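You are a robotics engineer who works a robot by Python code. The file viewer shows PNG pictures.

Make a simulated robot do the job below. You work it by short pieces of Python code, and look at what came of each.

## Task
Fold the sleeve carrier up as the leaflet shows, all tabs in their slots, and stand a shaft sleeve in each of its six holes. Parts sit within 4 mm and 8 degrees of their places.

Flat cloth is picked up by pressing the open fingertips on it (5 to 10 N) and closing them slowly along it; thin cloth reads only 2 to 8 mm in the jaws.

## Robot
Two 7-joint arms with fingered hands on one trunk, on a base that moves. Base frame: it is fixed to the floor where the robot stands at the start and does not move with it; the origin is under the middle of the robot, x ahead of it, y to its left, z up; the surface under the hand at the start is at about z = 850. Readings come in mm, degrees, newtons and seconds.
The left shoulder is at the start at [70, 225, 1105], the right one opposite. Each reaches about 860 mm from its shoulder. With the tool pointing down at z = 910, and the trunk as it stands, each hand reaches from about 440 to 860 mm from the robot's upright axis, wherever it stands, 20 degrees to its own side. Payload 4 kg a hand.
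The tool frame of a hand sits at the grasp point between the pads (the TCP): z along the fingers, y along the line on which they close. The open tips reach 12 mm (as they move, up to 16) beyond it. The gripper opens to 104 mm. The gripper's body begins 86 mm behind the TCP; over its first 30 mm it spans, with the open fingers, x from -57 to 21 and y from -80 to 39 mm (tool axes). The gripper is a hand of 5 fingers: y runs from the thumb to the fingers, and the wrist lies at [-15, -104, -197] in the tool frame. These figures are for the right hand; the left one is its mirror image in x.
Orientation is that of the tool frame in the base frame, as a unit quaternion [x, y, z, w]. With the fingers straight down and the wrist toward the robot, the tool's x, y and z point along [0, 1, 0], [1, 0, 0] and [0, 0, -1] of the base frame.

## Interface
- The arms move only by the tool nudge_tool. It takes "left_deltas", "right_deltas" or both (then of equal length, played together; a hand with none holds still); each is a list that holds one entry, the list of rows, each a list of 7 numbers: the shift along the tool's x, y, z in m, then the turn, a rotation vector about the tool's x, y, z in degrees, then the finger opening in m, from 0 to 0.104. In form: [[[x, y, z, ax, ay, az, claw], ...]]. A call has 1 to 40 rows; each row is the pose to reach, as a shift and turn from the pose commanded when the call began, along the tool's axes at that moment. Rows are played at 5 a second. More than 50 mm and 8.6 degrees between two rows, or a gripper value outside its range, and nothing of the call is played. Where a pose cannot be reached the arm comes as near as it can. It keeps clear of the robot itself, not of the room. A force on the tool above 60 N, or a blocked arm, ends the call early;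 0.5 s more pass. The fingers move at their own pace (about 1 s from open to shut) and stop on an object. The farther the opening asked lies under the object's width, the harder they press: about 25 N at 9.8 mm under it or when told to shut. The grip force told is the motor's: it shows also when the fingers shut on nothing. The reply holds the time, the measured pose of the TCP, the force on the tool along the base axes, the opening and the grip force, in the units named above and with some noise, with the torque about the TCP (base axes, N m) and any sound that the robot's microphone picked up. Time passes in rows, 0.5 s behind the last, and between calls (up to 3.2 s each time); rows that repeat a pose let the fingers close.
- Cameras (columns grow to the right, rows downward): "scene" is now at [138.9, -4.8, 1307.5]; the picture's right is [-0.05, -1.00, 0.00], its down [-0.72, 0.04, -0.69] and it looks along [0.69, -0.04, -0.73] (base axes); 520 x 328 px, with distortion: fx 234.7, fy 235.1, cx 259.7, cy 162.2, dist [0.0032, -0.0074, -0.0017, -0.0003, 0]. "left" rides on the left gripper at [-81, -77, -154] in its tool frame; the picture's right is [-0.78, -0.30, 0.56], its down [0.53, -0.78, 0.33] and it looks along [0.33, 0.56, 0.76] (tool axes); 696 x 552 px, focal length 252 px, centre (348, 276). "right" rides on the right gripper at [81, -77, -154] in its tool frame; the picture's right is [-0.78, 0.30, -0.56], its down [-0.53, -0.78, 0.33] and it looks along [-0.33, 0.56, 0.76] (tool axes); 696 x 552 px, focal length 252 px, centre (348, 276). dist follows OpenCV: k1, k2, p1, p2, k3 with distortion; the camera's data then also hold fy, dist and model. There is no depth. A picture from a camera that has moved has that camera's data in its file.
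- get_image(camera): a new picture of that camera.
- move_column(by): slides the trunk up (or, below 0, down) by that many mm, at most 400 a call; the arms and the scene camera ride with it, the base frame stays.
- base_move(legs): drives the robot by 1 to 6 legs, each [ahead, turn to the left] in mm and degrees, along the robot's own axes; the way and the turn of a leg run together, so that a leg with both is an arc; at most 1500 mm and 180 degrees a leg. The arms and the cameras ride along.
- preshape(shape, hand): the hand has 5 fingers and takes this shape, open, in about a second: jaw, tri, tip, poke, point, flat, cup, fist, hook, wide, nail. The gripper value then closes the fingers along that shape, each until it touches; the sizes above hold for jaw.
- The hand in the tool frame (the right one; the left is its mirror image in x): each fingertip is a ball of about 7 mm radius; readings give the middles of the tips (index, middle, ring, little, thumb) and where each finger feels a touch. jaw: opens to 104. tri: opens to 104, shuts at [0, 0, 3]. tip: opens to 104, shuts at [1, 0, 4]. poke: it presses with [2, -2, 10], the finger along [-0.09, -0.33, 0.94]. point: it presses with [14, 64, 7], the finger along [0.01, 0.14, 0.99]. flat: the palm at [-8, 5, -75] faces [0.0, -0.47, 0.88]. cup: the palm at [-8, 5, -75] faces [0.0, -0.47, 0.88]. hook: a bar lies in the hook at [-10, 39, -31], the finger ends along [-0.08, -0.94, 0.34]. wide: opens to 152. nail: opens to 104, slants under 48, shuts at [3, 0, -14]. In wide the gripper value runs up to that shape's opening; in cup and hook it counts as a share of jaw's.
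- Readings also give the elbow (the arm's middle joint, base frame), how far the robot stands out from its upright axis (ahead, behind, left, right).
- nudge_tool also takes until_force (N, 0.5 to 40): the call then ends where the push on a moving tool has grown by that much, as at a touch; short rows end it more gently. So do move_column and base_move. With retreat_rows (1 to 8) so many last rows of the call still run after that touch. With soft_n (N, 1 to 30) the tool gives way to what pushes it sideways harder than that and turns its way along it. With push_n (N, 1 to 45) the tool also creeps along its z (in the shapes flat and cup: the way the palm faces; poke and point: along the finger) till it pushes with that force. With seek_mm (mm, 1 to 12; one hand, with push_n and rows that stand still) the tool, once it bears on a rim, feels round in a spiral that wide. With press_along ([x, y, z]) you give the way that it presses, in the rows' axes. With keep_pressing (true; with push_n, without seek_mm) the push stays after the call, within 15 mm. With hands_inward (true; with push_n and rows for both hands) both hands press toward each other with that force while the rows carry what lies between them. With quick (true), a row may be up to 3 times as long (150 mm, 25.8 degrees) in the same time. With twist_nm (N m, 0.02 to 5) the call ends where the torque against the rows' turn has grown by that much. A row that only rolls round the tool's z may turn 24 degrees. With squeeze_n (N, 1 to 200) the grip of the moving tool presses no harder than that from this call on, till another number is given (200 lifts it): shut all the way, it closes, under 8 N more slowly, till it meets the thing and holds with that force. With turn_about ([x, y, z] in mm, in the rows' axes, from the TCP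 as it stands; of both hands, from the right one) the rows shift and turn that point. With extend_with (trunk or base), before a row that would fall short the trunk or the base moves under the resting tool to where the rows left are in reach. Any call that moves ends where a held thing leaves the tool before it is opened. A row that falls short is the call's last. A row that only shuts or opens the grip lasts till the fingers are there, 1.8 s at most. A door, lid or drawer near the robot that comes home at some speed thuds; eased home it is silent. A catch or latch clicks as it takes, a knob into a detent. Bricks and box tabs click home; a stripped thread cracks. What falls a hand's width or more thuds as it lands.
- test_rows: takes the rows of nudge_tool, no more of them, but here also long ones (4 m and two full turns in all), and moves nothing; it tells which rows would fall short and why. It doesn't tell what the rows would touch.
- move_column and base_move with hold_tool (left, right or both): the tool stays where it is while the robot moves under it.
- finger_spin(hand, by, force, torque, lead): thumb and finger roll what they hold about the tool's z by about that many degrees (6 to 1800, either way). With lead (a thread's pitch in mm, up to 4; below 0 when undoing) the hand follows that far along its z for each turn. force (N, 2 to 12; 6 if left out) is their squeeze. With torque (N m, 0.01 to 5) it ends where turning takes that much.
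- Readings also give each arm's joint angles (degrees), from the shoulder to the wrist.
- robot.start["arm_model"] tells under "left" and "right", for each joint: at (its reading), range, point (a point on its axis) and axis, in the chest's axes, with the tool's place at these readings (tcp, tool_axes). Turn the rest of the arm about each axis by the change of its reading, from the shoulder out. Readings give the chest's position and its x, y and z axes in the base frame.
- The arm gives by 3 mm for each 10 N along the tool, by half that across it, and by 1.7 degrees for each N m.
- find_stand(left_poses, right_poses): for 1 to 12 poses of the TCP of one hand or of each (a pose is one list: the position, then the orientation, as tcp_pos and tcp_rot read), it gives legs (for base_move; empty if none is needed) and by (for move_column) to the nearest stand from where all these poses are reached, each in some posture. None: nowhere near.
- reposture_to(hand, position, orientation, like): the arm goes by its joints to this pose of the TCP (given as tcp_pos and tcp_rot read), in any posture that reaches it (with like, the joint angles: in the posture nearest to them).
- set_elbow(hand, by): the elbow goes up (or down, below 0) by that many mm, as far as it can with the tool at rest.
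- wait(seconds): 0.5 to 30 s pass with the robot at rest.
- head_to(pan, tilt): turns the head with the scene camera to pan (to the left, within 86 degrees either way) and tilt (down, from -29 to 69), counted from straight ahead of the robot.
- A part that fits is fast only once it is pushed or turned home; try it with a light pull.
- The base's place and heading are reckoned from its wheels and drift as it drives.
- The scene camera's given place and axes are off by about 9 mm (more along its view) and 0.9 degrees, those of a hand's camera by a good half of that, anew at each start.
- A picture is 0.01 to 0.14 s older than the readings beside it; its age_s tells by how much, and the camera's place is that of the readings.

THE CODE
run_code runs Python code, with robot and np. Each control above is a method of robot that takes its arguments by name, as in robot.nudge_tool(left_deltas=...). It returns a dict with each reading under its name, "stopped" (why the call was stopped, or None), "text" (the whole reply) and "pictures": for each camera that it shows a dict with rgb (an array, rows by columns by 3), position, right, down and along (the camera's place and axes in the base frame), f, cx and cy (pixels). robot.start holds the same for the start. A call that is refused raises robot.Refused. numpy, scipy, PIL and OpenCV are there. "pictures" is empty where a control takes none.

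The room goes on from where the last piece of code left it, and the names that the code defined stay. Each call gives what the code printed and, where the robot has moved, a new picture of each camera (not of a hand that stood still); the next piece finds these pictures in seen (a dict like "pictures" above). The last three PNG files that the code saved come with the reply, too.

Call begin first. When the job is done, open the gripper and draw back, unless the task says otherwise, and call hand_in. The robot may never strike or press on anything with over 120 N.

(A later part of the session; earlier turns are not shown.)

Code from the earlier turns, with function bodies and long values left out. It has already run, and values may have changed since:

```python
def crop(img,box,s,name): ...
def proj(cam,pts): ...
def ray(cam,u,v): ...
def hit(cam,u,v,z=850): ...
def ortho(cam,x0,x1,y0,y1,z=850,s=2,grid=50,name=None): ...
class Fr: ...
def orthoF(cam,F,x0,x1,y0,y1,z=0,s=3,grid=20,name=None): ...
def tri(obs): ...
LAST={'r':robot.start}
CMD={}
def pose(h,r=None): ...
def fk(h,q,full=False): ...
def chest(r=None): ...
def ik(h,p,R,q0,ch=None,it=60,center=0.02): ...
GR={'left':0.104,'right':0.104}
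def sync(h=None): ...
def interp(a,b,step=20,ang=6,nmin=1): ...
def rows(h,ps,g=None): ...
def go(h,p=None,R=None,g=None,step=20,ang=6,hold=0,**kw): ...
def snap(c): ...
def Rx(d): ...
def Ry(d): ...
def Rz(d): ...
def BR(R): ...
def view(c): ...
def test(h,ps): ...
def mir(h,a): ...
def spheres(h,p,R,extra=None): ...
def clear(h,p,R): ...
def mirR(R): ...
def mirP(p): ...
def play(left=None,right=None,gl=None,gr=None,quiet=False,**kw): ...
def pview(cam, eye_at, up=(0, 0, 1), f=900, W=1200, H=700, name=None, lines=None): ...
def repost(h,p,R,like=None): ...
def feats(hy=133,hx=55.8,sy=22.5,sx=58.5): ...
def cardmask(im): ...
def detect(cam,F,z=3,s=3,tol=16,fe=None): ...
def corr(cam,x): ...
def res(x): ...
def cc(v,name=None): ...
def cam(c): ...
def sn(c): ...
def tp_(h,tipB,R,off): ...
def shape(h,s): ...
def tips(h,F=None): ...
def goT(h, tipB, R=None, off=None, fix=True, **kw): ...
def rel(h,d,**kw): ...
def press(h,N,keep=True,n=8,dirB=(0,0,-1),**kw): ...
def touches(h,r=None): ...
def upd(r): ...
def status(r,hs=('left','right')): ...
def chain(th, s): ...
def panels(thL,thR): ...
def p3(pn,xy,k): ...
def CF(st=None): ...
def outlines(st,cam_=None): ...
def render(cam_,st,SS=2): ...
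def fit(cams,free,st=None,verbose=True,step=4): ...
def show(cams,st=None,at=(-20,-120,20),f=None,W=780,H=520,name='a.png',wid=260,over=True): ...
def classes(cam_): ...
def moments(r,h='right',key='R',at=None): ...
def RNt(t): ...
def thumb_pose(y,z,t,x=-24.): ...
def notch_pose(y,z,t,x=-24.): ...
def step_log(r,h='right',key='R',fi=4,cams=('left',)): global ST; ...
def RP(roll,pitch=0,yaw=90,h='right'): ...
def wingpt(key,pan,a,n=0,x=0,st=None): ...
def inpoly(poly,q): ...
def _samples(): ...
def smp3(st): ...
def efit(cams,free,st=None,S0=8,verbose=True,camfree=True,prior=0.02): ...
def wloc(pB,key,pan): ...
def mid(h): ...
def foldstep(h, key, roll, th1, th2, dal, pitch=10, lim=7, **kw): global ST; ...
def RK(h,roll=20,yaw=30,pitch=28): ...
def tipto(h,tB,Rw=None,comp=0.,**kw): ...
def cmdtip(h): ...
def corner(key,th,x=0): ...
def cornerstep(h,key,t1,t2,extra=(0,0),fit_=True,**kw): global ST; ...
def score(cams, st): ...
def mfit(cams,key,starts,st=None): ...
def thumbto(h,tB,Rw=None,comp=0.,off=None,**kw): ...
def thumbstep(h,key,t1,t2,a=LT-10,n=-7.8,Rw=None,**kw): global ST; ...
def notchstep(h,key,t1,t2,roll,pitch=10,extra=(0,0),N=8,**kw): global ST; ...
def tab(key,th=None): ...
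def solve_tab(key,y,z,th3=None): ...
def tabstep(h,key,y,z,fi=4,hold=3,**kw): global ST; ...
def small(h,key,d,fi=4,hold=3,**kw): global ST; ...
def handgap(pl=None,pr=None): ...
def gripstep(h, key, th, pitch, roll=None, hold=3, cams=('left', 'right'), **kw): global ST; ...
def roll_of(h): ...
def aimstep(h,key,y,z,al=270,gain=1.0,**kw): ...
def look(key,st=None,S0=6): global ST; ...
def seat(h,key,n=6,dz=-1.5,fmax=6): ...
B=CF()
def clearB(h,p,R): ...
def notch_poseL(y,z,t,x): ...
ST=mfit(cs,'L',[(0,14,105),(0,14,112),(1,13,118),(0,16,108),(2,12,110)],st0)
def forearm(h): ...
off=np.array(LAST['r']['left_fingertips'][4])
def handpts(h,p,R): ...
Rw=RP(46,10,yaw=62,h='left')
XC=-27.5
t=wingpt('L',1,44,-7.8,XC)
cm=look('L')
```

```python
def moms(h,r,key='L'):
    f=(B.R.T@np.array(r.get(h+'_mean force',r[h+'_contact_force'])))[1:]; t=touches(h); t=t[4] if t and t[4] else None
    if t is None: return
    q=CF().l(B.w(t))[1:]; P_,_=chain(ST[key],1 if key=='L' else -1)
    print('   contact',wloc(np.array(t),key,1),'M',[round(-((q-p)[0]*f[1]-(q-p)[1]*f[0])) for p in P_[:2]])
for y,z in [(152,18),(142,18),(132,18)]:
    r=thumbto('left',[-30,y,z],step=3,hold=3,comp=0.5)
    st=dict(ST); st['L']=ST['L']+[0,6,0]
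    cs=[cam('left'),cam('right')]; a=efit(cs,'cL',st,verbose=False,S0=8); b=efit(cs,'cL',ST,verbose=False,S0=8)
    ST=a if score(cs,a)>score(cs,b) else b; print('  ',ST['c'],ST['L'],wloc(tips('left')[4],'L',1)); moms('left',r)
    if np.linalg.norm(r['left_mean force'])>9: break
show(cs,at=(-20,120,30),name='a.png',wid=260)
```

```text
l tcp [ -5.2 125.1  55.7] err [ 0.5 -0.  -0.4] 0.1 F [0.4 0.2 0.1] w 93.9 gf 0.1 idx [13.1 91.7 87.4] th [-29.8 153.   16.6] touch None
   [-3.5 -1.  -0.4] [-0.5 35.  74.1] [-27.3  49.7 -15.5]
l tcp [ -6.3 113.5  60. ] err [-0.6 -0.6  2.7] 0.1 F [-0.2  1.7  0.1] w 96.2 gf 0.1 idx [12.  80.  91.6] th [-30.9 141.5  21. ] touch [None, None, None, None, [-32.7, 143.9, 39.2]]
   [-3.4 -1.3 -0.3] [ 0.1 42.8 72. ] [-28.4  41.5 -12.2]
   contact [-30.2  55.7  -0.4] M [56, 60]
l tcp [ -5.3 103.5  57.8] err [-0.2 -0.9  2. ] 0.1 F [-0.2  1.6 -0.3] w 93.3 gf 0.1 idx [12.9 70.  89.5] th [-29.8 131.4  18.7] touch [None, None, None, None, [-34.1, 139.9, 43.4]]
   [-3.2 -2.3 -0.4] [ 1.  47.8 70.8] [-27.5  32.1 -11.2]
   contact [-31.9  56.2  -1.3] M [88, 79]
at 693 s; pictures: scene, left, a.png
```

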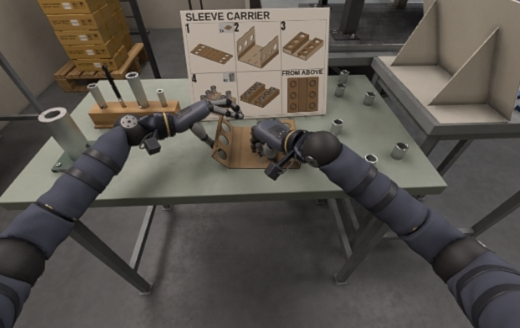

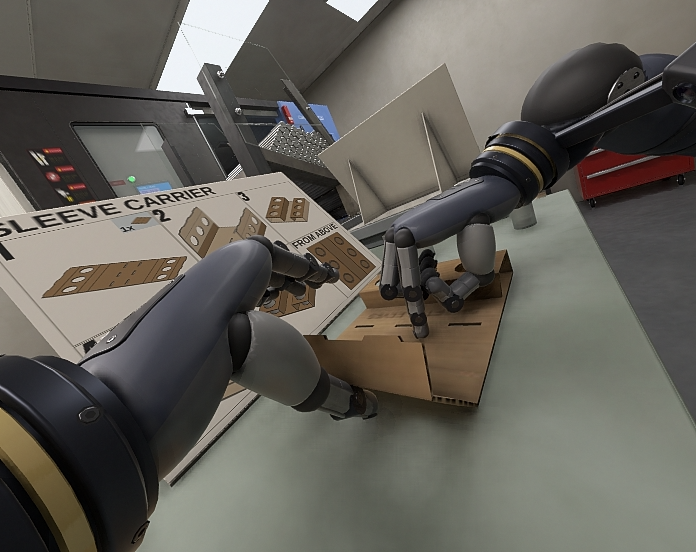

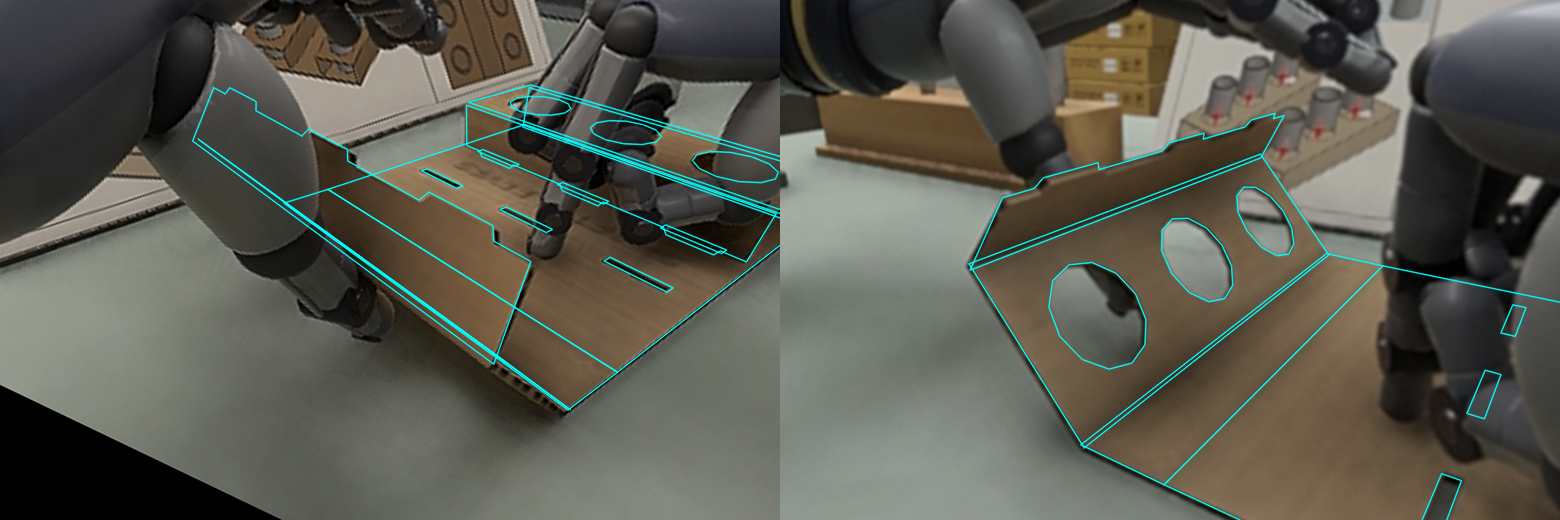

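```python
def refit(key='L',tries=((0,0,0),(0,6,0),(6,0,0))):
    global ST
    cs=[cam('left'),cam('right')]; out=[]
    for d in tries:
        st=dict(ST); st[key]=ST[key]+np.array(d,float); a=efit(cs,'c'+key,st,verbose=False,S0=7); out.append((score(efit.cams,a),a,efit.cams))
    out.sort(key=lambda t:-t[0]); ST=out[0][1]; print('  ',ST['c'],ST[key],'tab',tab(key),'scores',[round(o[0]) for o in out]); return out[0][2]
for y,z in [(123,12),(118,14)]:
    r=thumbto('left',[-30,y,z],step=2,hold=3,comp=0.7)
    cm=refit(); print('   ball on T',wloc(tips('left')[4],'L',1)); moms('left',r)
    if np.linalg.norm(r['left_mean force'])>9: break
show(cm,at=(-20,120,30),name='a.png',wid=260)
```

```text
l tcp [-4.3 96.1 50.5] err [1.1 0.4 0.8] 0.2 F [-0.5  1.8 -0.5] w 94.6 gf 0.0 idx [14.1 62.6 82.1] th [-28.7 122.2  11.9] touch [None, None, None, None, [-34.2, 136.7, 45.0]]
   [-4.1 -3.7 -0.4] [ 0.9 51.2 69.9] tab [124.3  69.4] scores [156, 156, 156]
   ball on T [-25.5  21.2 -11.1]
   contact [-31.1  56.2  -2.1] M [107, 94]
l tcp [-6.4 92.9 53.6] err [-0.   1.2  1.5] 0.1 F [ 0.4  2.2 -0.9] w 96.2 gf 0.0 idx [10.9 59.7 85.1] th [-30.9 121.8  13.4] touch [None, None, None, None, [-34.5, 129.9, 44.8]]
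   [-4.2 -3.4 -0.4] [ 1.6 57.  69.9] tab [116.7  71.5] scores [148, 148, 148]
   ball on T [-27.5  20.5 -12.1]
   contact [-31.1  51.5  -2.6] M [148, 122]
at 697 s; pictures: scene, left, a.png
```

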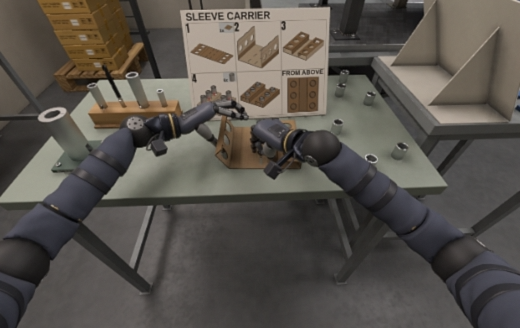

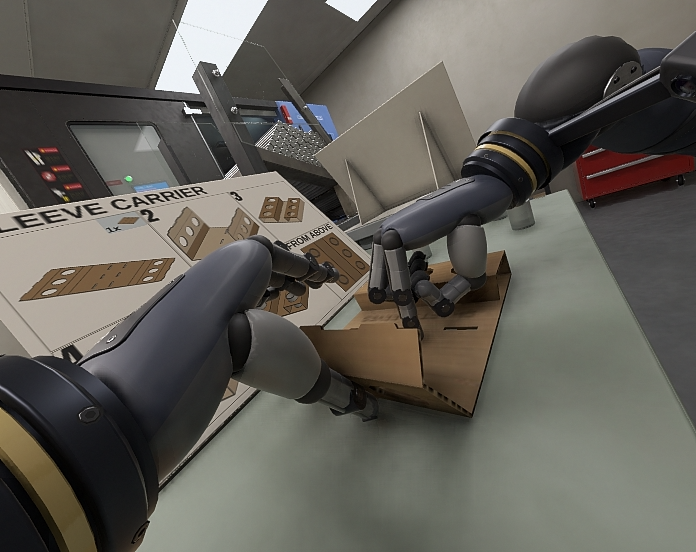

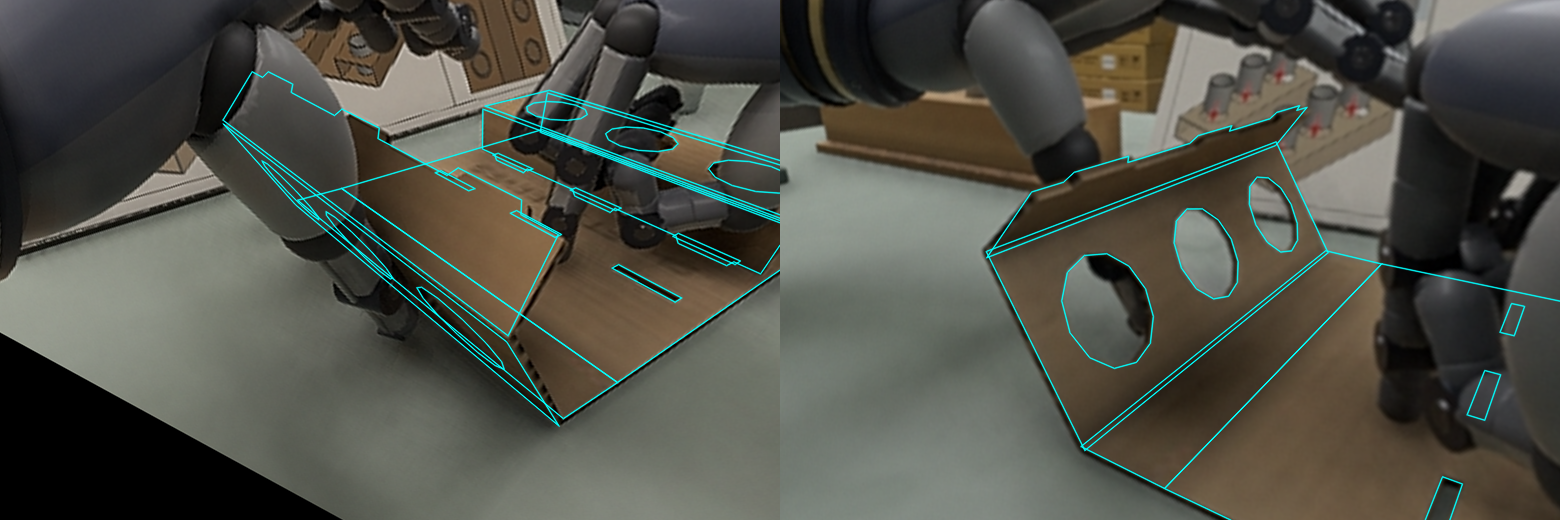

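```python
r=rel('left',[0,22,2],step=4,hold=1)
r=go('left',g=0.066,hold=5)
print(np.array(r['left_fingertips']))
cm=refit(tries=((0,0,0),(0,-10,0),(0,-20,0)))
t=tips('left')[4]
for y,z in [(135,13),(122,12)]:
    r=thumbto('left',[-30,y,z],step=2.5,hold=3,comp=0.7)
    cm=refit(tries=((0,0,0),(0,8,0),(0,16,0))); print('   ball on T',wloc(tips('left')[4],'L',1)); moms('left',r)
    if np.linalg.norm(r['left_mean force'])>9: break
show(cm,at=(-20,120,30),name='a.png',wid=260)
```

```text
l tcp [ -5.4 114.4  54.9] err [1.  0.8 0.8] 0.1 F [ 1.   0.5 -0.4] w 95.4 gf 0.1 idx [12.9 80.4 87.8] th [-30.1 141.6  15.8] touch None
l tcp [ -5.4 114.4  54.6] err [1.  0.7 0.5] 0.1 F [-0.4  0.5 -0.8] w 67.0 gf 0.1 idx [ 7.5 87.2 79.7] th [-25.  135.6  23.2] touch [None, None, None, None, [-23.9, 131.0, 28.7]]
[[ -6.5  38.4   4.2]
 [ 10.5  40.5   4.1]
 [ 27.9  41.7  -0.4]
 [ 42.2  42.3 -13. ]
 [ -0.5 -42.6   3.1]]
   [-4.  -3.4 -0.3] [ 6.7 36.3 70.7] tab [134.3  67.8] scores [153, 152, 152]
l tcp [-10.3 111.8  45.6] err [ 0.8 -1.5  1.4] 0.1 F [-0.2  0.  -0.2] w 66.1 gf 0.0 idx [ 2.5 84.6 70.7] th [-29.2 133.2  15.4] touch None
   [-4.2 -3.6 -0.3] [ 6.5 36.1 70.8] tab [134.7  67.5] scores [152, 152, 136]
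   ball on T [-25.8  31.6 -14.2]
l tcp [-12.7 100.9  43. ] err [-1.  -0.8  1.8] 0.2 F [-0.   0.9 -0.3] w 66.6 gf 0.1 idx [ 0.3 73.8 68.1] th [-31.2 122.4  12.3] touch [None, None, None, None, [-30.9, 116.3, 17.0]]
   [-4.4 -3.8 -0.3] [ 6.6 36.2 71. ] tab [134.5  67.5] scores [151, 151, 151]
   ball on T [-27.6  21.7  -9.3]
   contact [-27.2  20.3  -1.7] M [29, 17]
at 704 s; pictures: scene, left, a.png
```

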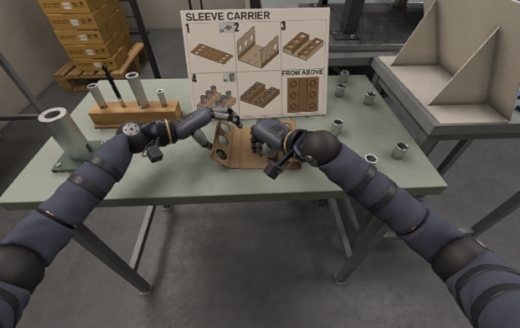

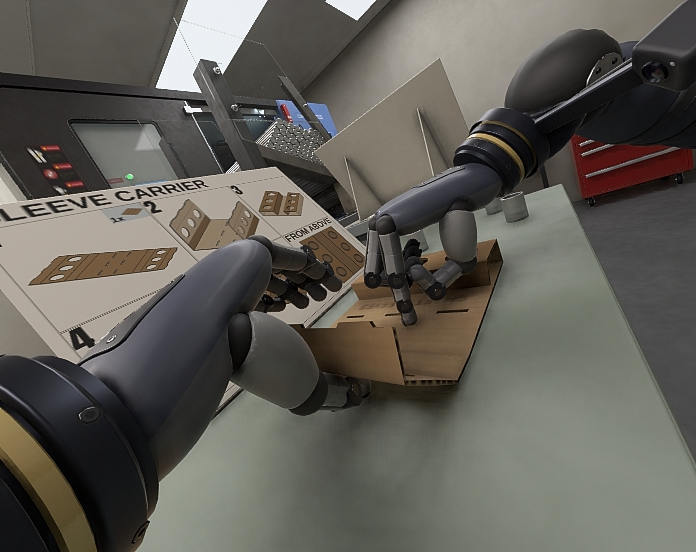

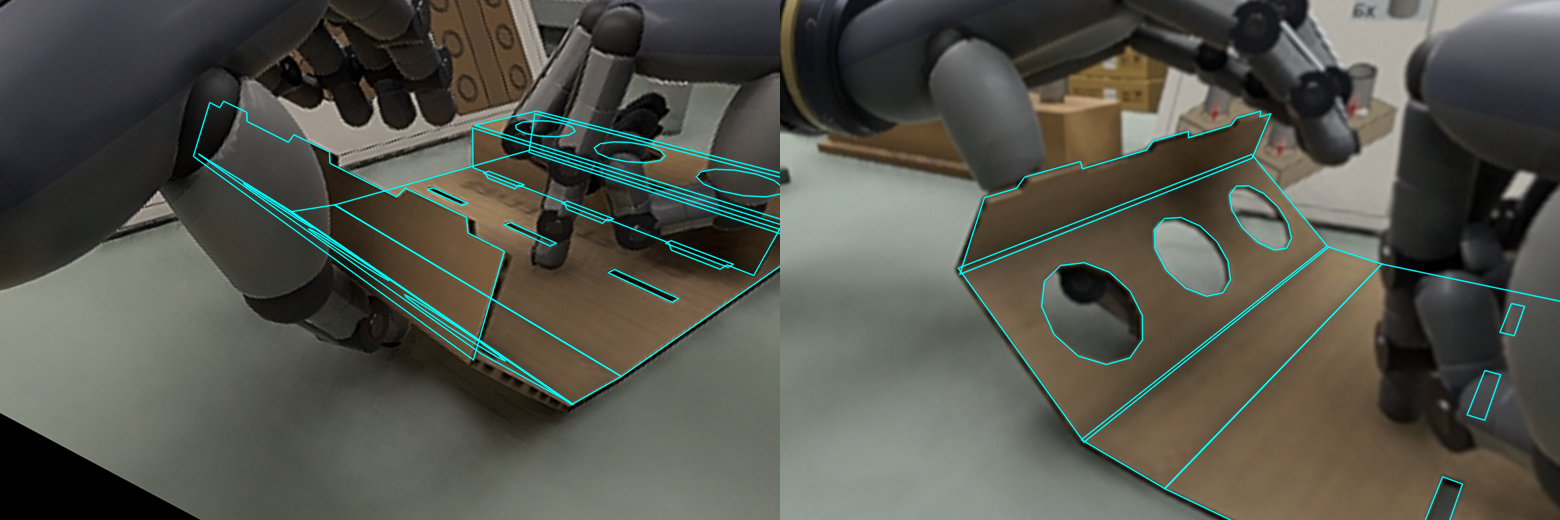

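```python
XC=-26
for t1,t2 in [(16,40),(28,42)]:
    r=thumbstep('left','L',t1,t2,a=19,n=-8.3); cm=refit(tries=((0,0,0),(8,0,0),(0,8,0),(-6,12,0))); moms('left',r); status(r,['right'])
    if np.linalg.norm(r['left_mean force'])>9: break
show(cm,at=(-20,110,30),name='a.png',wid=260)
```

```text
l tcp [-12.   97.3  48.9] err [-1.3  1.5 -0.7] 0.2 F [-1.6  3.2 -3.4] w 66.7 gf 0.0 idx [ 0.9 70.2 74. ] th [-30.5 118.9  18.3] touch [None, None, None, None, [-31.3, 113.9, 21.4]]
  aim 16 40 c [-3.9 -3.8 -0.4] angles [ 7.3 50.7 71.6] thumb on T [-27.5  21.3  -8.7] index on I [ 4.2 54.4 32.4]
   [-3.8 -3.9 -0.4] [ 7.7 50.5 71. ] tab [116.5  73.9] scores [148, 148, 148, 148]
   contact [-28.3  21.3  -3.1] M [197, 99]
r tcp [-26.2  36.6  12.4] err [3.4 1.6 2.1] 0.1 F [ 4.   0.8 16.4] w 0.0 gf 0.1 idx [-29.2  38.    9.4] th [-46.9  26.5  46.6] touch [[-27.0, 42.5, 3.5], None, None, None, None]
l tcp [-10.6  90.6  60.3] err [-0.7  1.3  0.5] 0.4 F [-0.4  4.4 -3.1] w 67.8 gf 0.2 idx [ 2.3 63.4 85.3] th [-29.  110.   30.6] touch [None, None, None, None, [-29.1, 104.5, 32.0]]
  aim 28 42 c [-4.8 -3.6 -0.3] angles [16.3 65.2 52.1] thumb on T [-24.8  23.1  -7.2] index on I [ 6.8 45.5 17.9]
   [-4.9 -3.6 -0.3] [16.4 65.  76.7] tab [86.2 74.8] scores [147, 147, 133, 132]
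   contact [-24.8  23.6  -1.5] M [226, 117]
r tcp [-26.4  36.2  12.5] err [3.2 1.3 2.2] 0.1 F [ 2.8 -1.  17.4] w 0.0 gf 0.0 idx [-31.   36.    9.8] th [-47.1  26.1  46.7] touch [[-27.2, 41.9, 2.9], None, None, None, None]
at 709 s; pictures: scene, left, a.png
```

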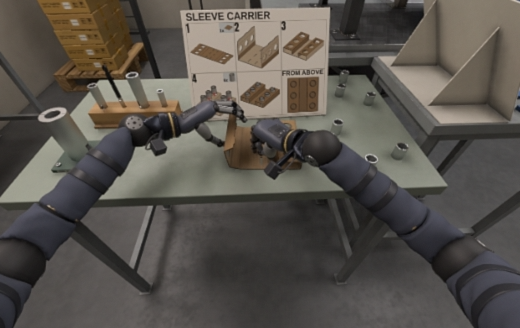

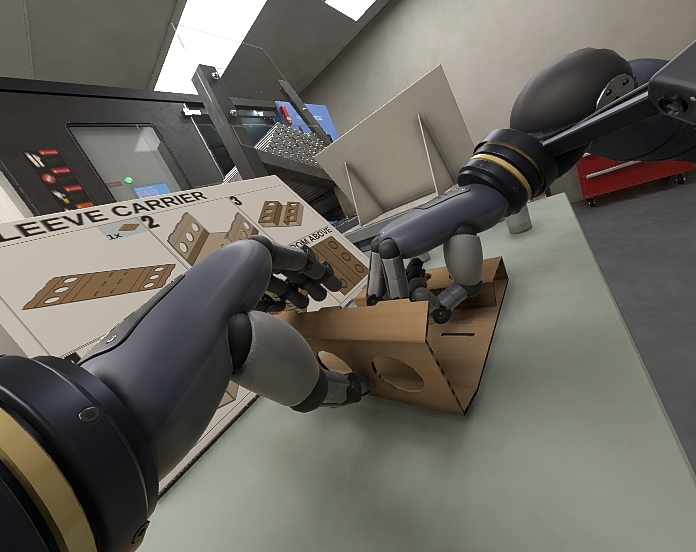

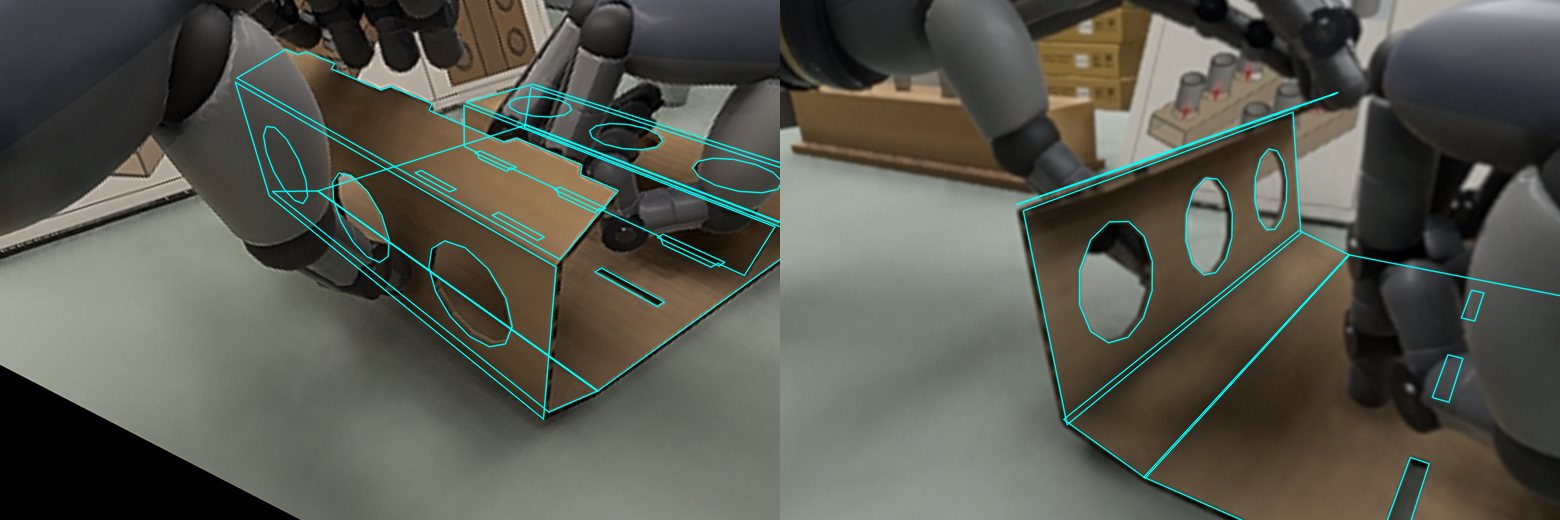

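```python
r=rel('left',[0,20,0],step=4,hold=1)
r=go('left',g=0.094,hold=5)
cm=refit(tries=((0,0,0),(0,-12,0),(-5,-20,0),(0,-22,0)))
r=thumbto('left',[-30,121,13],step=3,hold=3,comp=0.7)
cm=refit(tries=((0,0,0),(0,8,0))); print('   ball on T',wloc(tips('left')[4],'L',1)); moms('left',r)
r=thumbto('left',[-30,113,13],step=2,hold=3,comp=0.7)
cm=refit(tries=((0,0,0),(0,8,0),(0,16,0))); print('   ball on T',wloc(tips('left')[4],'L',1)); moms('left',r)
show(cm,at=(-20,110,30),name='a.png',wid=260)
```

```text
l tcp [-11.1 110.1  62.5] err [-1.2  0.8  2.7] 0.2 F [ 0.1  0.7 -0.2] w 67.5 gf 0.1 idx [ 1.8 83.  87.7] th [-29.3 130.6  32.4] touch None
l tcp [-11.1 110.1  62.3] err [-1.2  0.8  2.5] 0.2 F [ 0.1 -0.1  0.3] w 94.5 gf 0.1 idx [10.2 74.4 98.7] th [-36.3 138.8  22.5] touch None
   [-5.3 -3.8 -0.4] [16.2 41.2 70.1] tab [117.1  77.7] scores [155, 154, 153, 114]
l tcp [-3.9 90.5 52.5] err [ 0.3 -1.1  1.4] 0.2 F [-0.1 -0.5  0.1] w 94.5 gf 0.1 idx [17.5 54.8 88.9] th [-29.1 119.2  12.7] touch None
   [-5.3 -4.  -0.5] [16.4 41.  70.6] tab [116.8  77.7] scores [146, 146]
   ball on T [-24.7  14.1 -14.8]
l tcp [-5.7 86.1 52.1] err [-0.5  1.1  0.3] 0.2 F [ 0.1  0.8 -0.1] w 94.5 gf 0.1 idx [15.6 50.4 88.5] th [-30.8 114.8  12.3] touch [None, None, None, None, [-33.5, 124.4, 47.2]]
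   [-5.4 -3.7 -0.4] [16.3 42.5 70.7] tab [115.1  78. ] scores [143, 143, 125]
   ball on T [-26.3  10.9 -11.2]
   contact [-29.1  45.7  -1.4] M [42, 34]
at 717 s; pictures: scene, left, a.png
```

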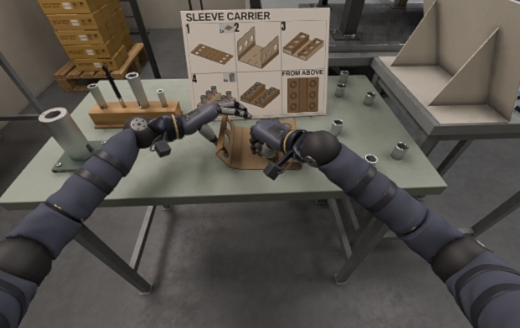

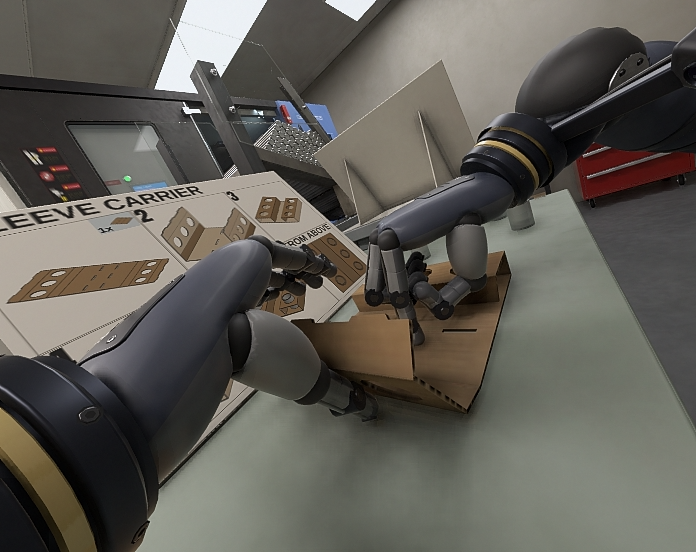

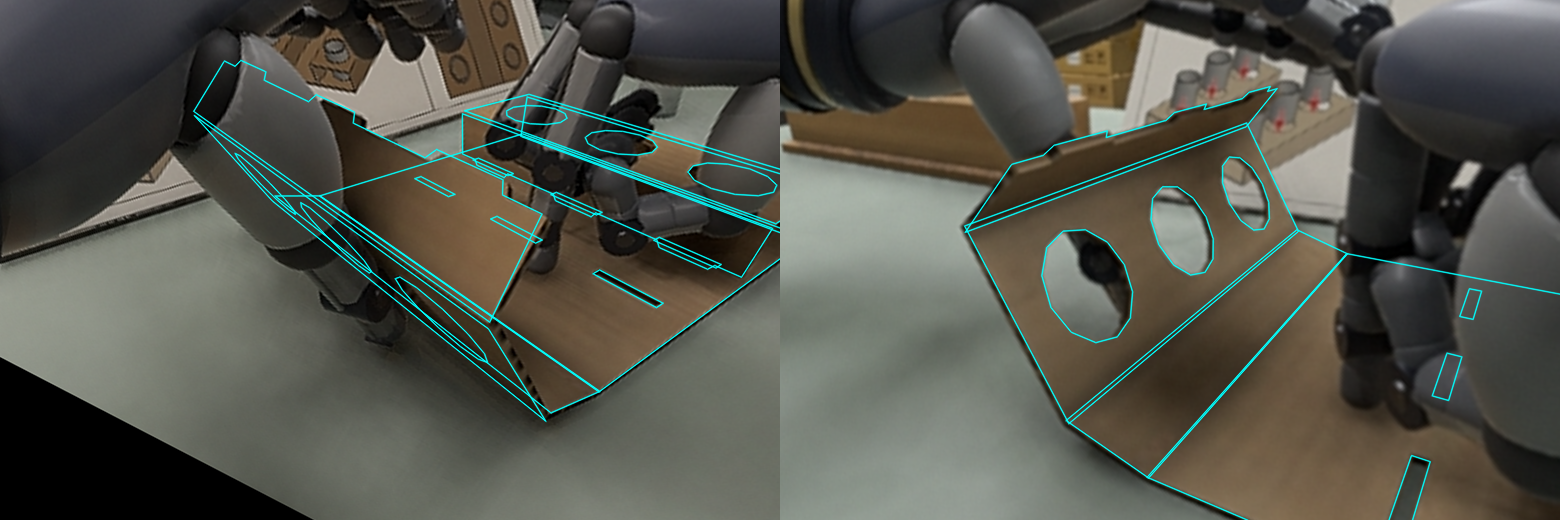

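```python
r=thumbto('left',[-30,109.5,13],step=1.5,hold=2,comp=0.7)
cm=refit(tries=((0,0,0),(0,8,0),(0,16,0))); print('   ball on T',wloc(tips('left')[4],'L',1)); moms('left',r)
for t1,t2 in [(27,52),(38,52)]:
    r=thumbstep('left','L',t1,t2,a=7,n=-6.0); cm=refit(tries=((0,0,0),(8,0,0),(0,8,0),(-6,12,0))); moms('left',r); status(r,['right'])
    if np.linalg.norm(r['left_mean force'])>12 or ST['L'][:2].sum()>95: break
show(cm,at=(-20,110,30),name='a.png',wid=260)
```

```text
l tcp [-5.  81.6 54.4] err [-0.4  1.6  1.8] 0.1 F [-0.1  1.1 -1.2] w 91.3 gf 0.0 idx [16.2 45.8 90.7] th [-31.8 111.4  13.1] touch [None, None, None, None, [-30.4, 105.3, 17.2]]
   [-5.1 -3.3 -0.5] [16.2 44.4 70.6] tab [112.9  78.3] scores [142, 140, 114]
   ball on T [-27.6   9.4  -7.9]
   contact [-26.1  10.   -0.6] M [52, 15]
l tcp [-3.4 76.4 58.6] err [-0.1  1.7 -0.9] 0.4 F [-0.7  5.  -3.9] w 92.8 gf 0.0 idx [17.7 40.4 94.8] th [-28.  105.1  18.7] touch [None, None, None, None, [-28.8, 100.5, 21.1]]
  aim 27 52 c [-7.  -8.4 -2. ] angles [16.2 57.4 71.1] thumb on T [-24.9  12.3  -6.5] index on I [23. 75. 14.]
   [-7.  -8.4 -2. ] [16.1 57.6 71. ] tab [96.9 78.5] scores [145, 142, 141, 130]
   contact [-25.6  13.3  -1.4] M [215, 82]
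r tcp [-28.4  36.7  12.2] err [1.2 1.7 1.9] 0.1 F [ 1.9 -1.  17.1] w 0.0 gf 0.1 idx [-36.5  35.9   8.5] th [-49.   26.6  46.5] touch [[-32.7, 40.8, 2.8], None, None, None, None]
l tcp [-4.3 70.9 65.1] err [0.3 3.2 0. ] 0.4 F [-0.4  6.  -2.7] w 92.4 gf 0.2 idx [ 16.8  34.9 101.3] th [-28.9  97.9  27.2] touch [None, None, None, None, [-29.4, 92.3, 26.3]]
  aim 38 52 c [-10.6 -12.   -2.7] angles [24.9 63.2 56.2] thumb on T [-23.5  14.9  -6.9] index on I [25.1 63.7  5.9]
   [-10.6 -12.1  -2.8] [24.8 63.3 77.5] tab [77.4 75.6] scores [146, 146, 146, 130]
   contact [-23.8  13.9  -1.3] M [216, 87]
r tcp [-27.6  34.1  12.5] err [ 2.  -0.9  2.2] 0.4 F [ 1.7 -2.7 16.4] w 0.0 gf 0.0 idx [-38.8  30.7   8.9] th [-48.1  24.1  46.9] touch [[-36.0, 36.0, 3.1], None, None, None, None]
at 723 s; pictures: scene, right, left, a.png
```

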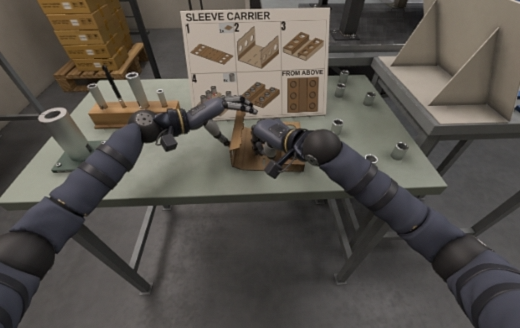

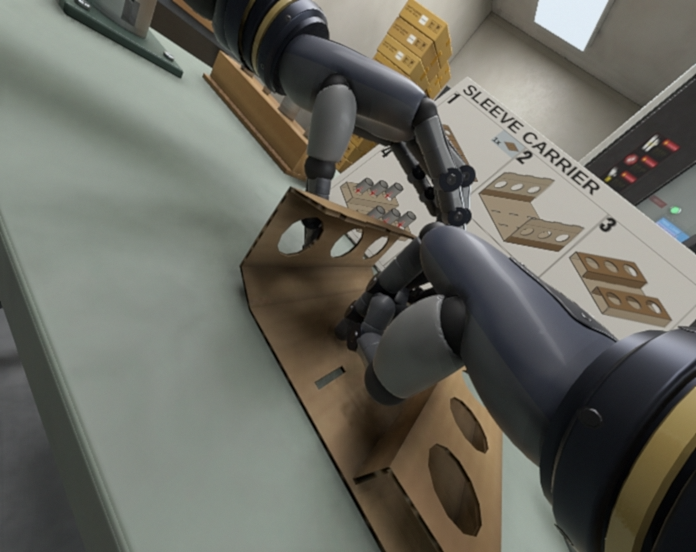

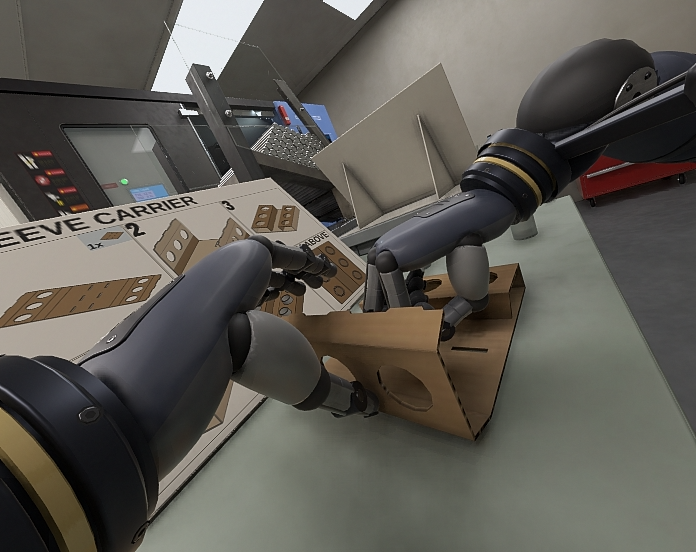

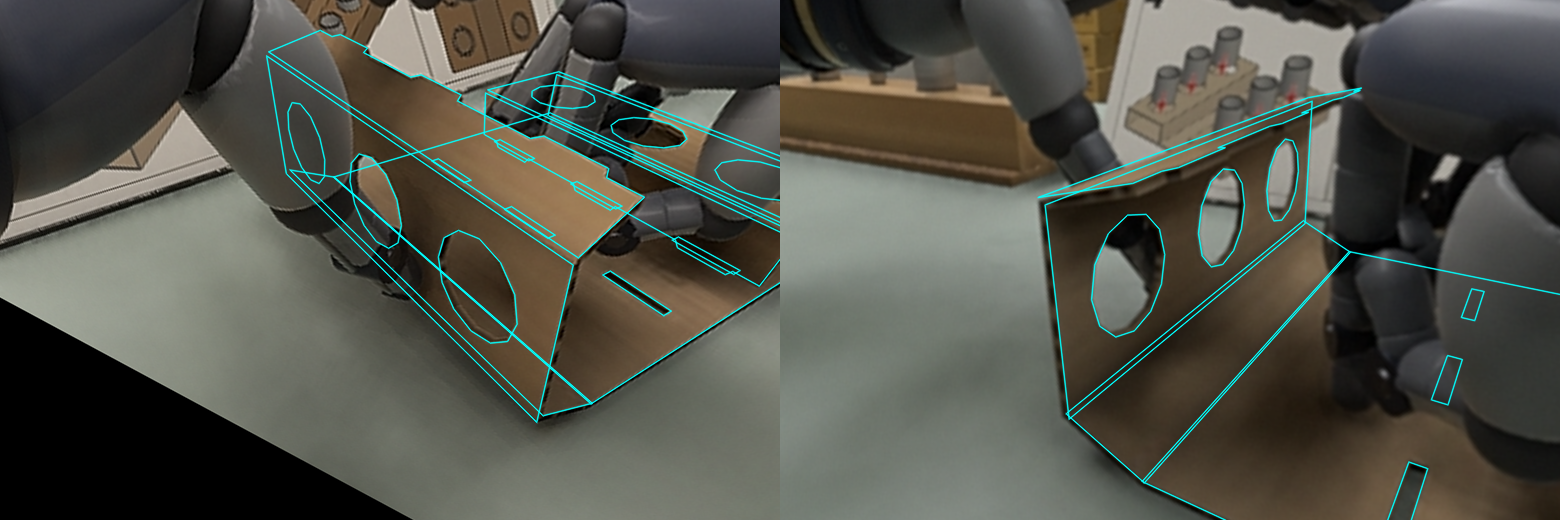

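```python
r=rel('left',[0,30,-3],step=4,hold=1)
r=rel('right',[0,0,25],step=6,hold=2); sync('right')
r=rel('right',[0,-25,45],step=12,hold=1)
r=shape('right','point')
cm=refit(tries=((0,0,0),(0,-12,0),(-5,-20,0),(0,-22,0)))
print(np.array(LAST['r']['right_fingertips']))
off=np.array(LAST['r']['right_fingertips'][0]); tg=B.l(CF().w([-25,15,9]))
for ro,ya,pi in [(10,10,10),(10,0,10),(15,20,10)]:
    Rw=RK('right',ro,ya,pi); pp=B.w(tg)-Rw@off
    print(ro,ya,pi,handgap(pr=(pp,Rw)),clearB('right',pp,Rw)); print(handpts('right',pp,Rw).round(), B.l(spheres('right',pp,Rw)[:,:3]).round())
show(cm,at=(-20,80,30),name='a.png',wid=300)
```

```text
l tcp [-4.5 96.9 63.9] err [ 0.1 -0.7  1.8] 0.2 F [-0.5 -0.3  0.4] w 94.4 gf 0.0 idx [ 16.8  61.1 100.2] th [-30.1 125.8  24.8] touch None
r tcp [-27.   34.7  24.4] err [  2.6  -0.3 -10.9] 1.0 F [0.3 0.3 0. ] w 0.0 gf 0.1 idx [-28.3  38.3  21.4] th [-46.7  25.2  59.6] touch None
r tcp [-29.   10.4  68.7] err [-2.   0.7 -0.7] 0.0 F [ 0.2 -0.4  0.9] w 0.0 gf 0.1 idx [-29.3  14.3  66.4] th [-48.7   0.9 103.9] touch None
point 0.0 [[12.2, 59.4, 3.0], [-9.8, -7.6, -54.9], [-25.0, -9.7, -56.0], [-36.9, -10.5, -61.6], [19.6, 32.6, -27.1]]
   [-3.  -8.1 -2.6] [26.  42.5 76.9] tab [99.8 80.8] scores [192, 192, 180, 153]
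[[ 12.2  59.4   3. ]
 [ -9.8  -7.6 -54.9]
 [-25.   -9.7 -56. ]
 [-36.9 -10.5 -61.6]
 [ 19.6  32.6 -27.1]]
10 10 10 138.0 {'table': np.float64(49.0), 'post': np.float64(440.0), 'leaflet': np.float64(187.0)}
[[-27.   8.   9.]
 [-98. -34.  48.]
 [-98. -49.  46.]
 [-98. -62.  49.]
 [-60.   5.  34.]] [[ -63.  -16.   82.]
 [ -60.  -33.   81.]
 [ -59.  -52.   79.]
 [ -61.  -69.   79.]
 [ -98.  -51.   93.]
 [ -94.  -72.   89.]
 [-102.  -28.   97.]
 [-135.  -59.  105.]
 [-141.  -36.   71.]
 [-170.  -66.  125.]
 [-215.  -81.  164.]
 [-206.   25.  155.]
 [-204.  -17.  162.]]
10 0 10 113.0 {'table': np.float64(52.0), 'post': np.float64(409.0), 'leaflet': np.float64(191.0)}
[[ -27.    8.    9.]
 [-103.  -22.   50.]
 [-106.  -37.   48.]
 [-107.  -49.   51.]
 [ -59.   11.   35.]] [[ -64.   -9.   83.]
 [ -65.  -27.   82.]
 [ -67.  -45.   80.]
 [ -72.  -63.   80.]
 [-104.  -38.   95.]
 [-104.  -60.   92.]
 [-104.  -15.   99.]
 [-142.  -40.  109.]
 [-145.  -16.   74.]
 [-177.  -41.  129.]
 [-223.  -48.  170.]
 [-196.   55.  160.]
 [-201.   13.  167.]]
15 20 10 150.0 {'table': np.float64(40.0), 'post': np.float64(482.0), 'leaflet': np.float64(176.0)}
[[-27.   8.   9.]
 [-91. -49.  41.]
 [-88. -64.  38.]
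 [-86. -76.  40.]
 [-59.  -2.  32.]] [[ -61.  -28.   78.]
 [ -55.  -45.   75.]
 [ -51.  -62.   72.]
 [ -49.  -80.   71.]
 [ -89.  -69.   85.]
 [ -82.  -89.   79.]
 [ -97.  -48.   90.]
 [-125.  -85.   95.]
 [-134.  -60.   62.]
 [-159.  -99.  112.]
 [-202. -125.  148.]
 [-210.  -18.  148.]
 [-202.  -60.  151.]]
at 730 s; pictures: scene, right, left, a.png
```

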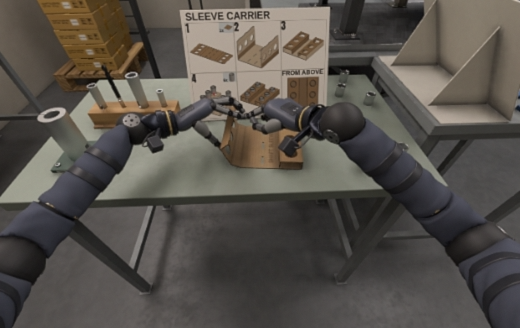

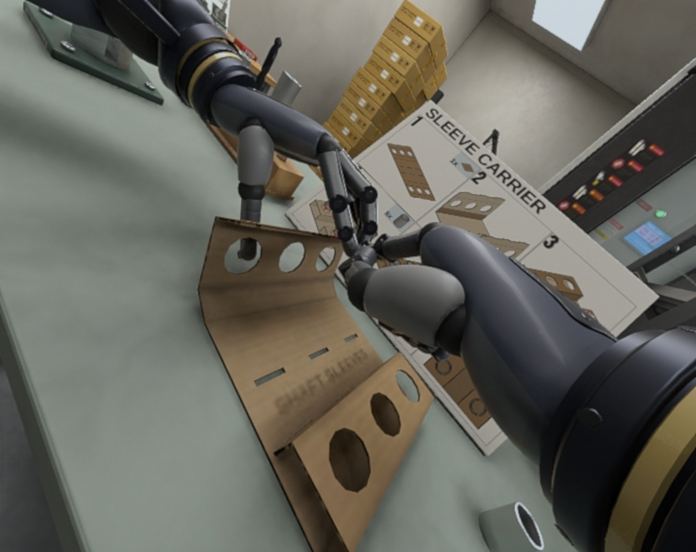

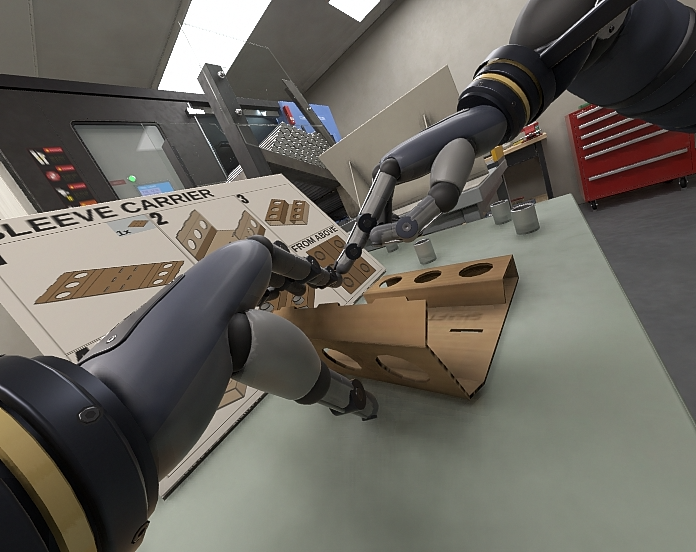

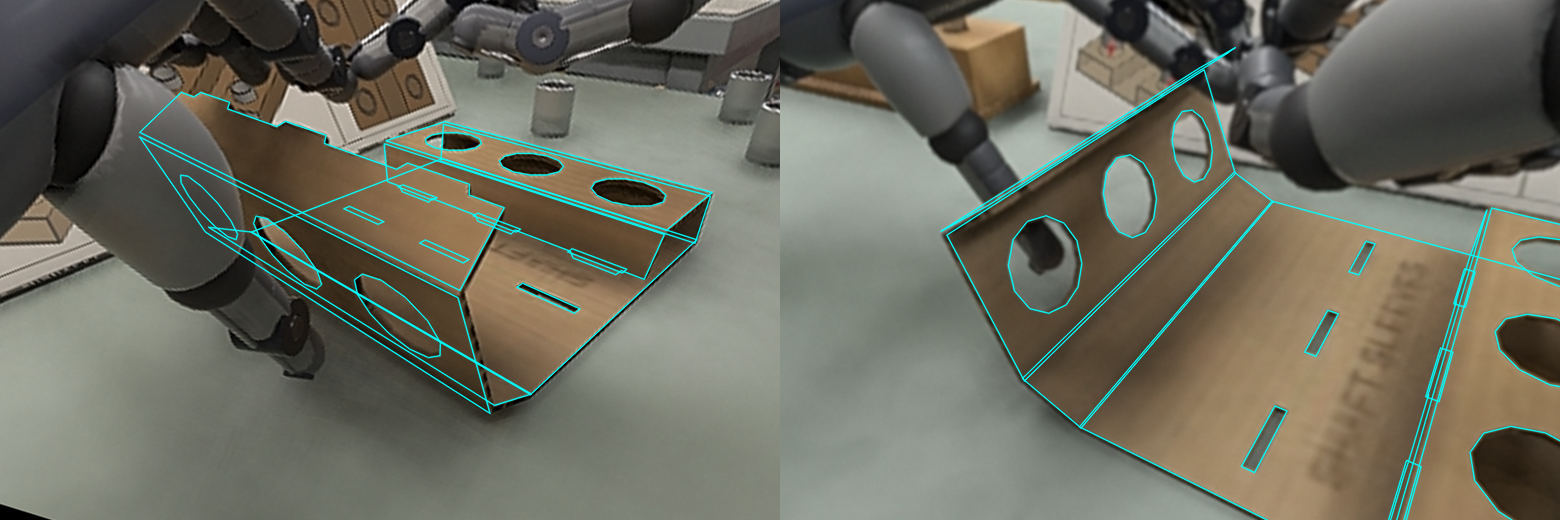

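```python
status(LAST['r'])
r=rel('right',[-25,-25,10],step=8,hold=2)
print(np.array(r['right_fingertips']))
off=np.array(r['right_fingertips'][0]); tg=B.l(CF().w([-22,12,9]))
Rw=RK('right',4,8,3); pp=B.w(tg)-Rw@off
print(handgap(pr=(pp,Rw)),clearB('right',pp,Rw)); print(handpts('right',pp,Rw).round(), B.l(spheres('right',pp,Rw)[:4,:3]).round())
print(test('right',interp(CMD['right'],(pp+[0,0,55],Rw),20,6)+[(pp,Rw)]))
```

```text
l tcp [-4.  96.4 61.6] err [ 0.6 -1.2 -0.5] 0.3 F [ 0.5  0.4 -0.7] w 96.4 gf 0.0 idx [10.3 65.6 87.6] th [-29.1 124.   22.7] touch [[7.2, 62.3, 94.1], None, None, None, None]
r tcp [-28.8  10.6  68.7] err [-1.8  0.9 -0.7] 0.2 F [-0.1 -0.7  1.4] w 0.0 gf 0.0 idx [ 5.  54.8 93.1] th [-28.4  36.2 107.8] touch [[5.8, 62.4, 93.5], None, None, None, None]
r tcp [-52.4 -15.4  78.9] err [-0.4 -0.1 -0.5] 0.2 F [-0.2  0.4  0.1] w 96.2 gf 0.0 idx [-18.6  30.9 106.7] th [-52.1   7.4 117.2] touch None
[[ 13.8  62.2   0.5]
 [-10.1  -7.1 -56.7]
 [-24.8 -10.4 -62.3]
 [-37.2  -9.9 -67.5]
 [ 17.5  30.6 -27.3]]
123.0 {'table': np.float64(65.0), 'post': np.float64(418.0), 'leaflet': np.float64(182.0)}
[[-24.   5.   9.]
 [-93. -32.  60.]
 [-94. -48.  64.]
 [-92. -60.  69.]
 [-58.   2.  35.]] [[-54. -10.  85.]
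 [-51. -28.  86.]
 [-51. -47.  87.]
 [-53. -64.  89.]]
every row is in reach
right fingertips at the last pose, as now bent (base frame): [[499.0, 90.0, 859.0], [439.0, 41.0, 909.0], [441.0, 26.0, 913.0], [444.0, 14.0, 917.0], [468.0, 82.0, 884.0]]
at 731 s; pictures: scene, right
```

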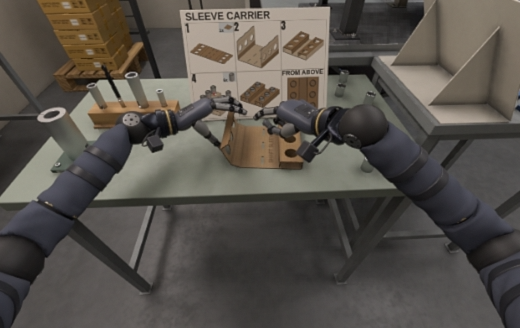

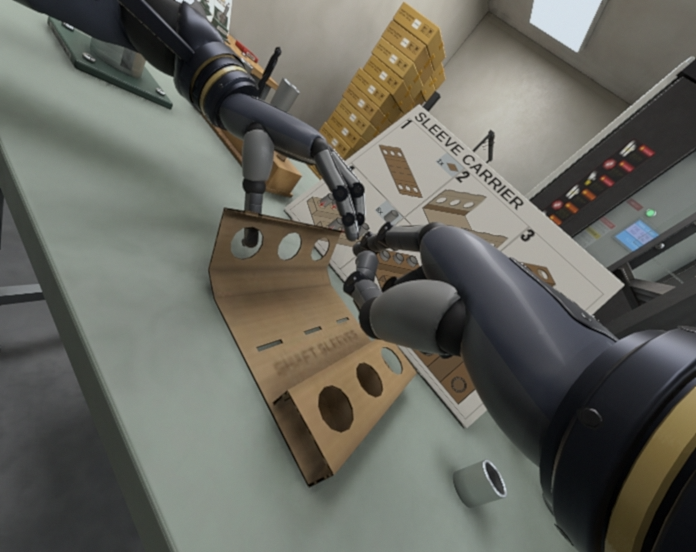

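```python
r=go('right',pp+[0,0,55],Rw,step=12,hold=1)
r=tipto('right',tg+[0,0,6],step=8,hold=3,comp=0.5)
r=press('right',18,n=12)
cm=refit()
status(LAST['r'])
show(cm,at=(-20,60,30),name='a.png',wid=300)
```

```text
r tcp [-84.4 -16.4  57. ] err [-0.4  0.8 -2.7] 0.4 F [-0.5 -0.1 -0.1] w 96.2 gf 0.1 idx [-24.9   5.8  61.7] th [-58.2   2.8  87.5] touch None
r tcp [-84.4 -17.5  11.4] err [-0.6  0.  -0.6] 0.5 F [-0.1 -0.3  0.1] w 96.2 gf 0.0 idx [-24.9   4.8  16.2] th [-58.3   1.8  41.9] touch None
r tcp [-84.2 -18.6   5.2] err [0. 0. 0.] 0.0 F [ 0.9  1.  14.2] w 96.2 gf 0.1 idx [-24.9   3.8  11.6] th [-58.9   0.8  36.4] touch [None, [-63.9, -29.0, 29.7], None, None, None]
  tips [-24.9   3.8  11.6]
   [-3.3 -9.1 -2.5] [24.5 44.4 79.9] tab [99. 79.] scores [154, 154, 154]
l tcp [-5.3 97.1 62.8] err [-0.7 -0.6  0.7] 0.2 F [-0.1 -0.   0. ] w 94.4 gf 0.0 idx [15.3 61.8 98.9] th [-30.6 125.8  22.2] touch None
r tcp [-84.2 -18.6   5.2] err [0. 0. 0.] 0.0 F [ 0.9  1.  14.2] w 96.2 gf 0.1 idx [-24.9   3.8  11.6] th [-58.9   0.8  36.4] touch [None, [-63.9, -29.0, 29.7], None, None, None]
at 738 s; pictures: scene, right, a.png
```

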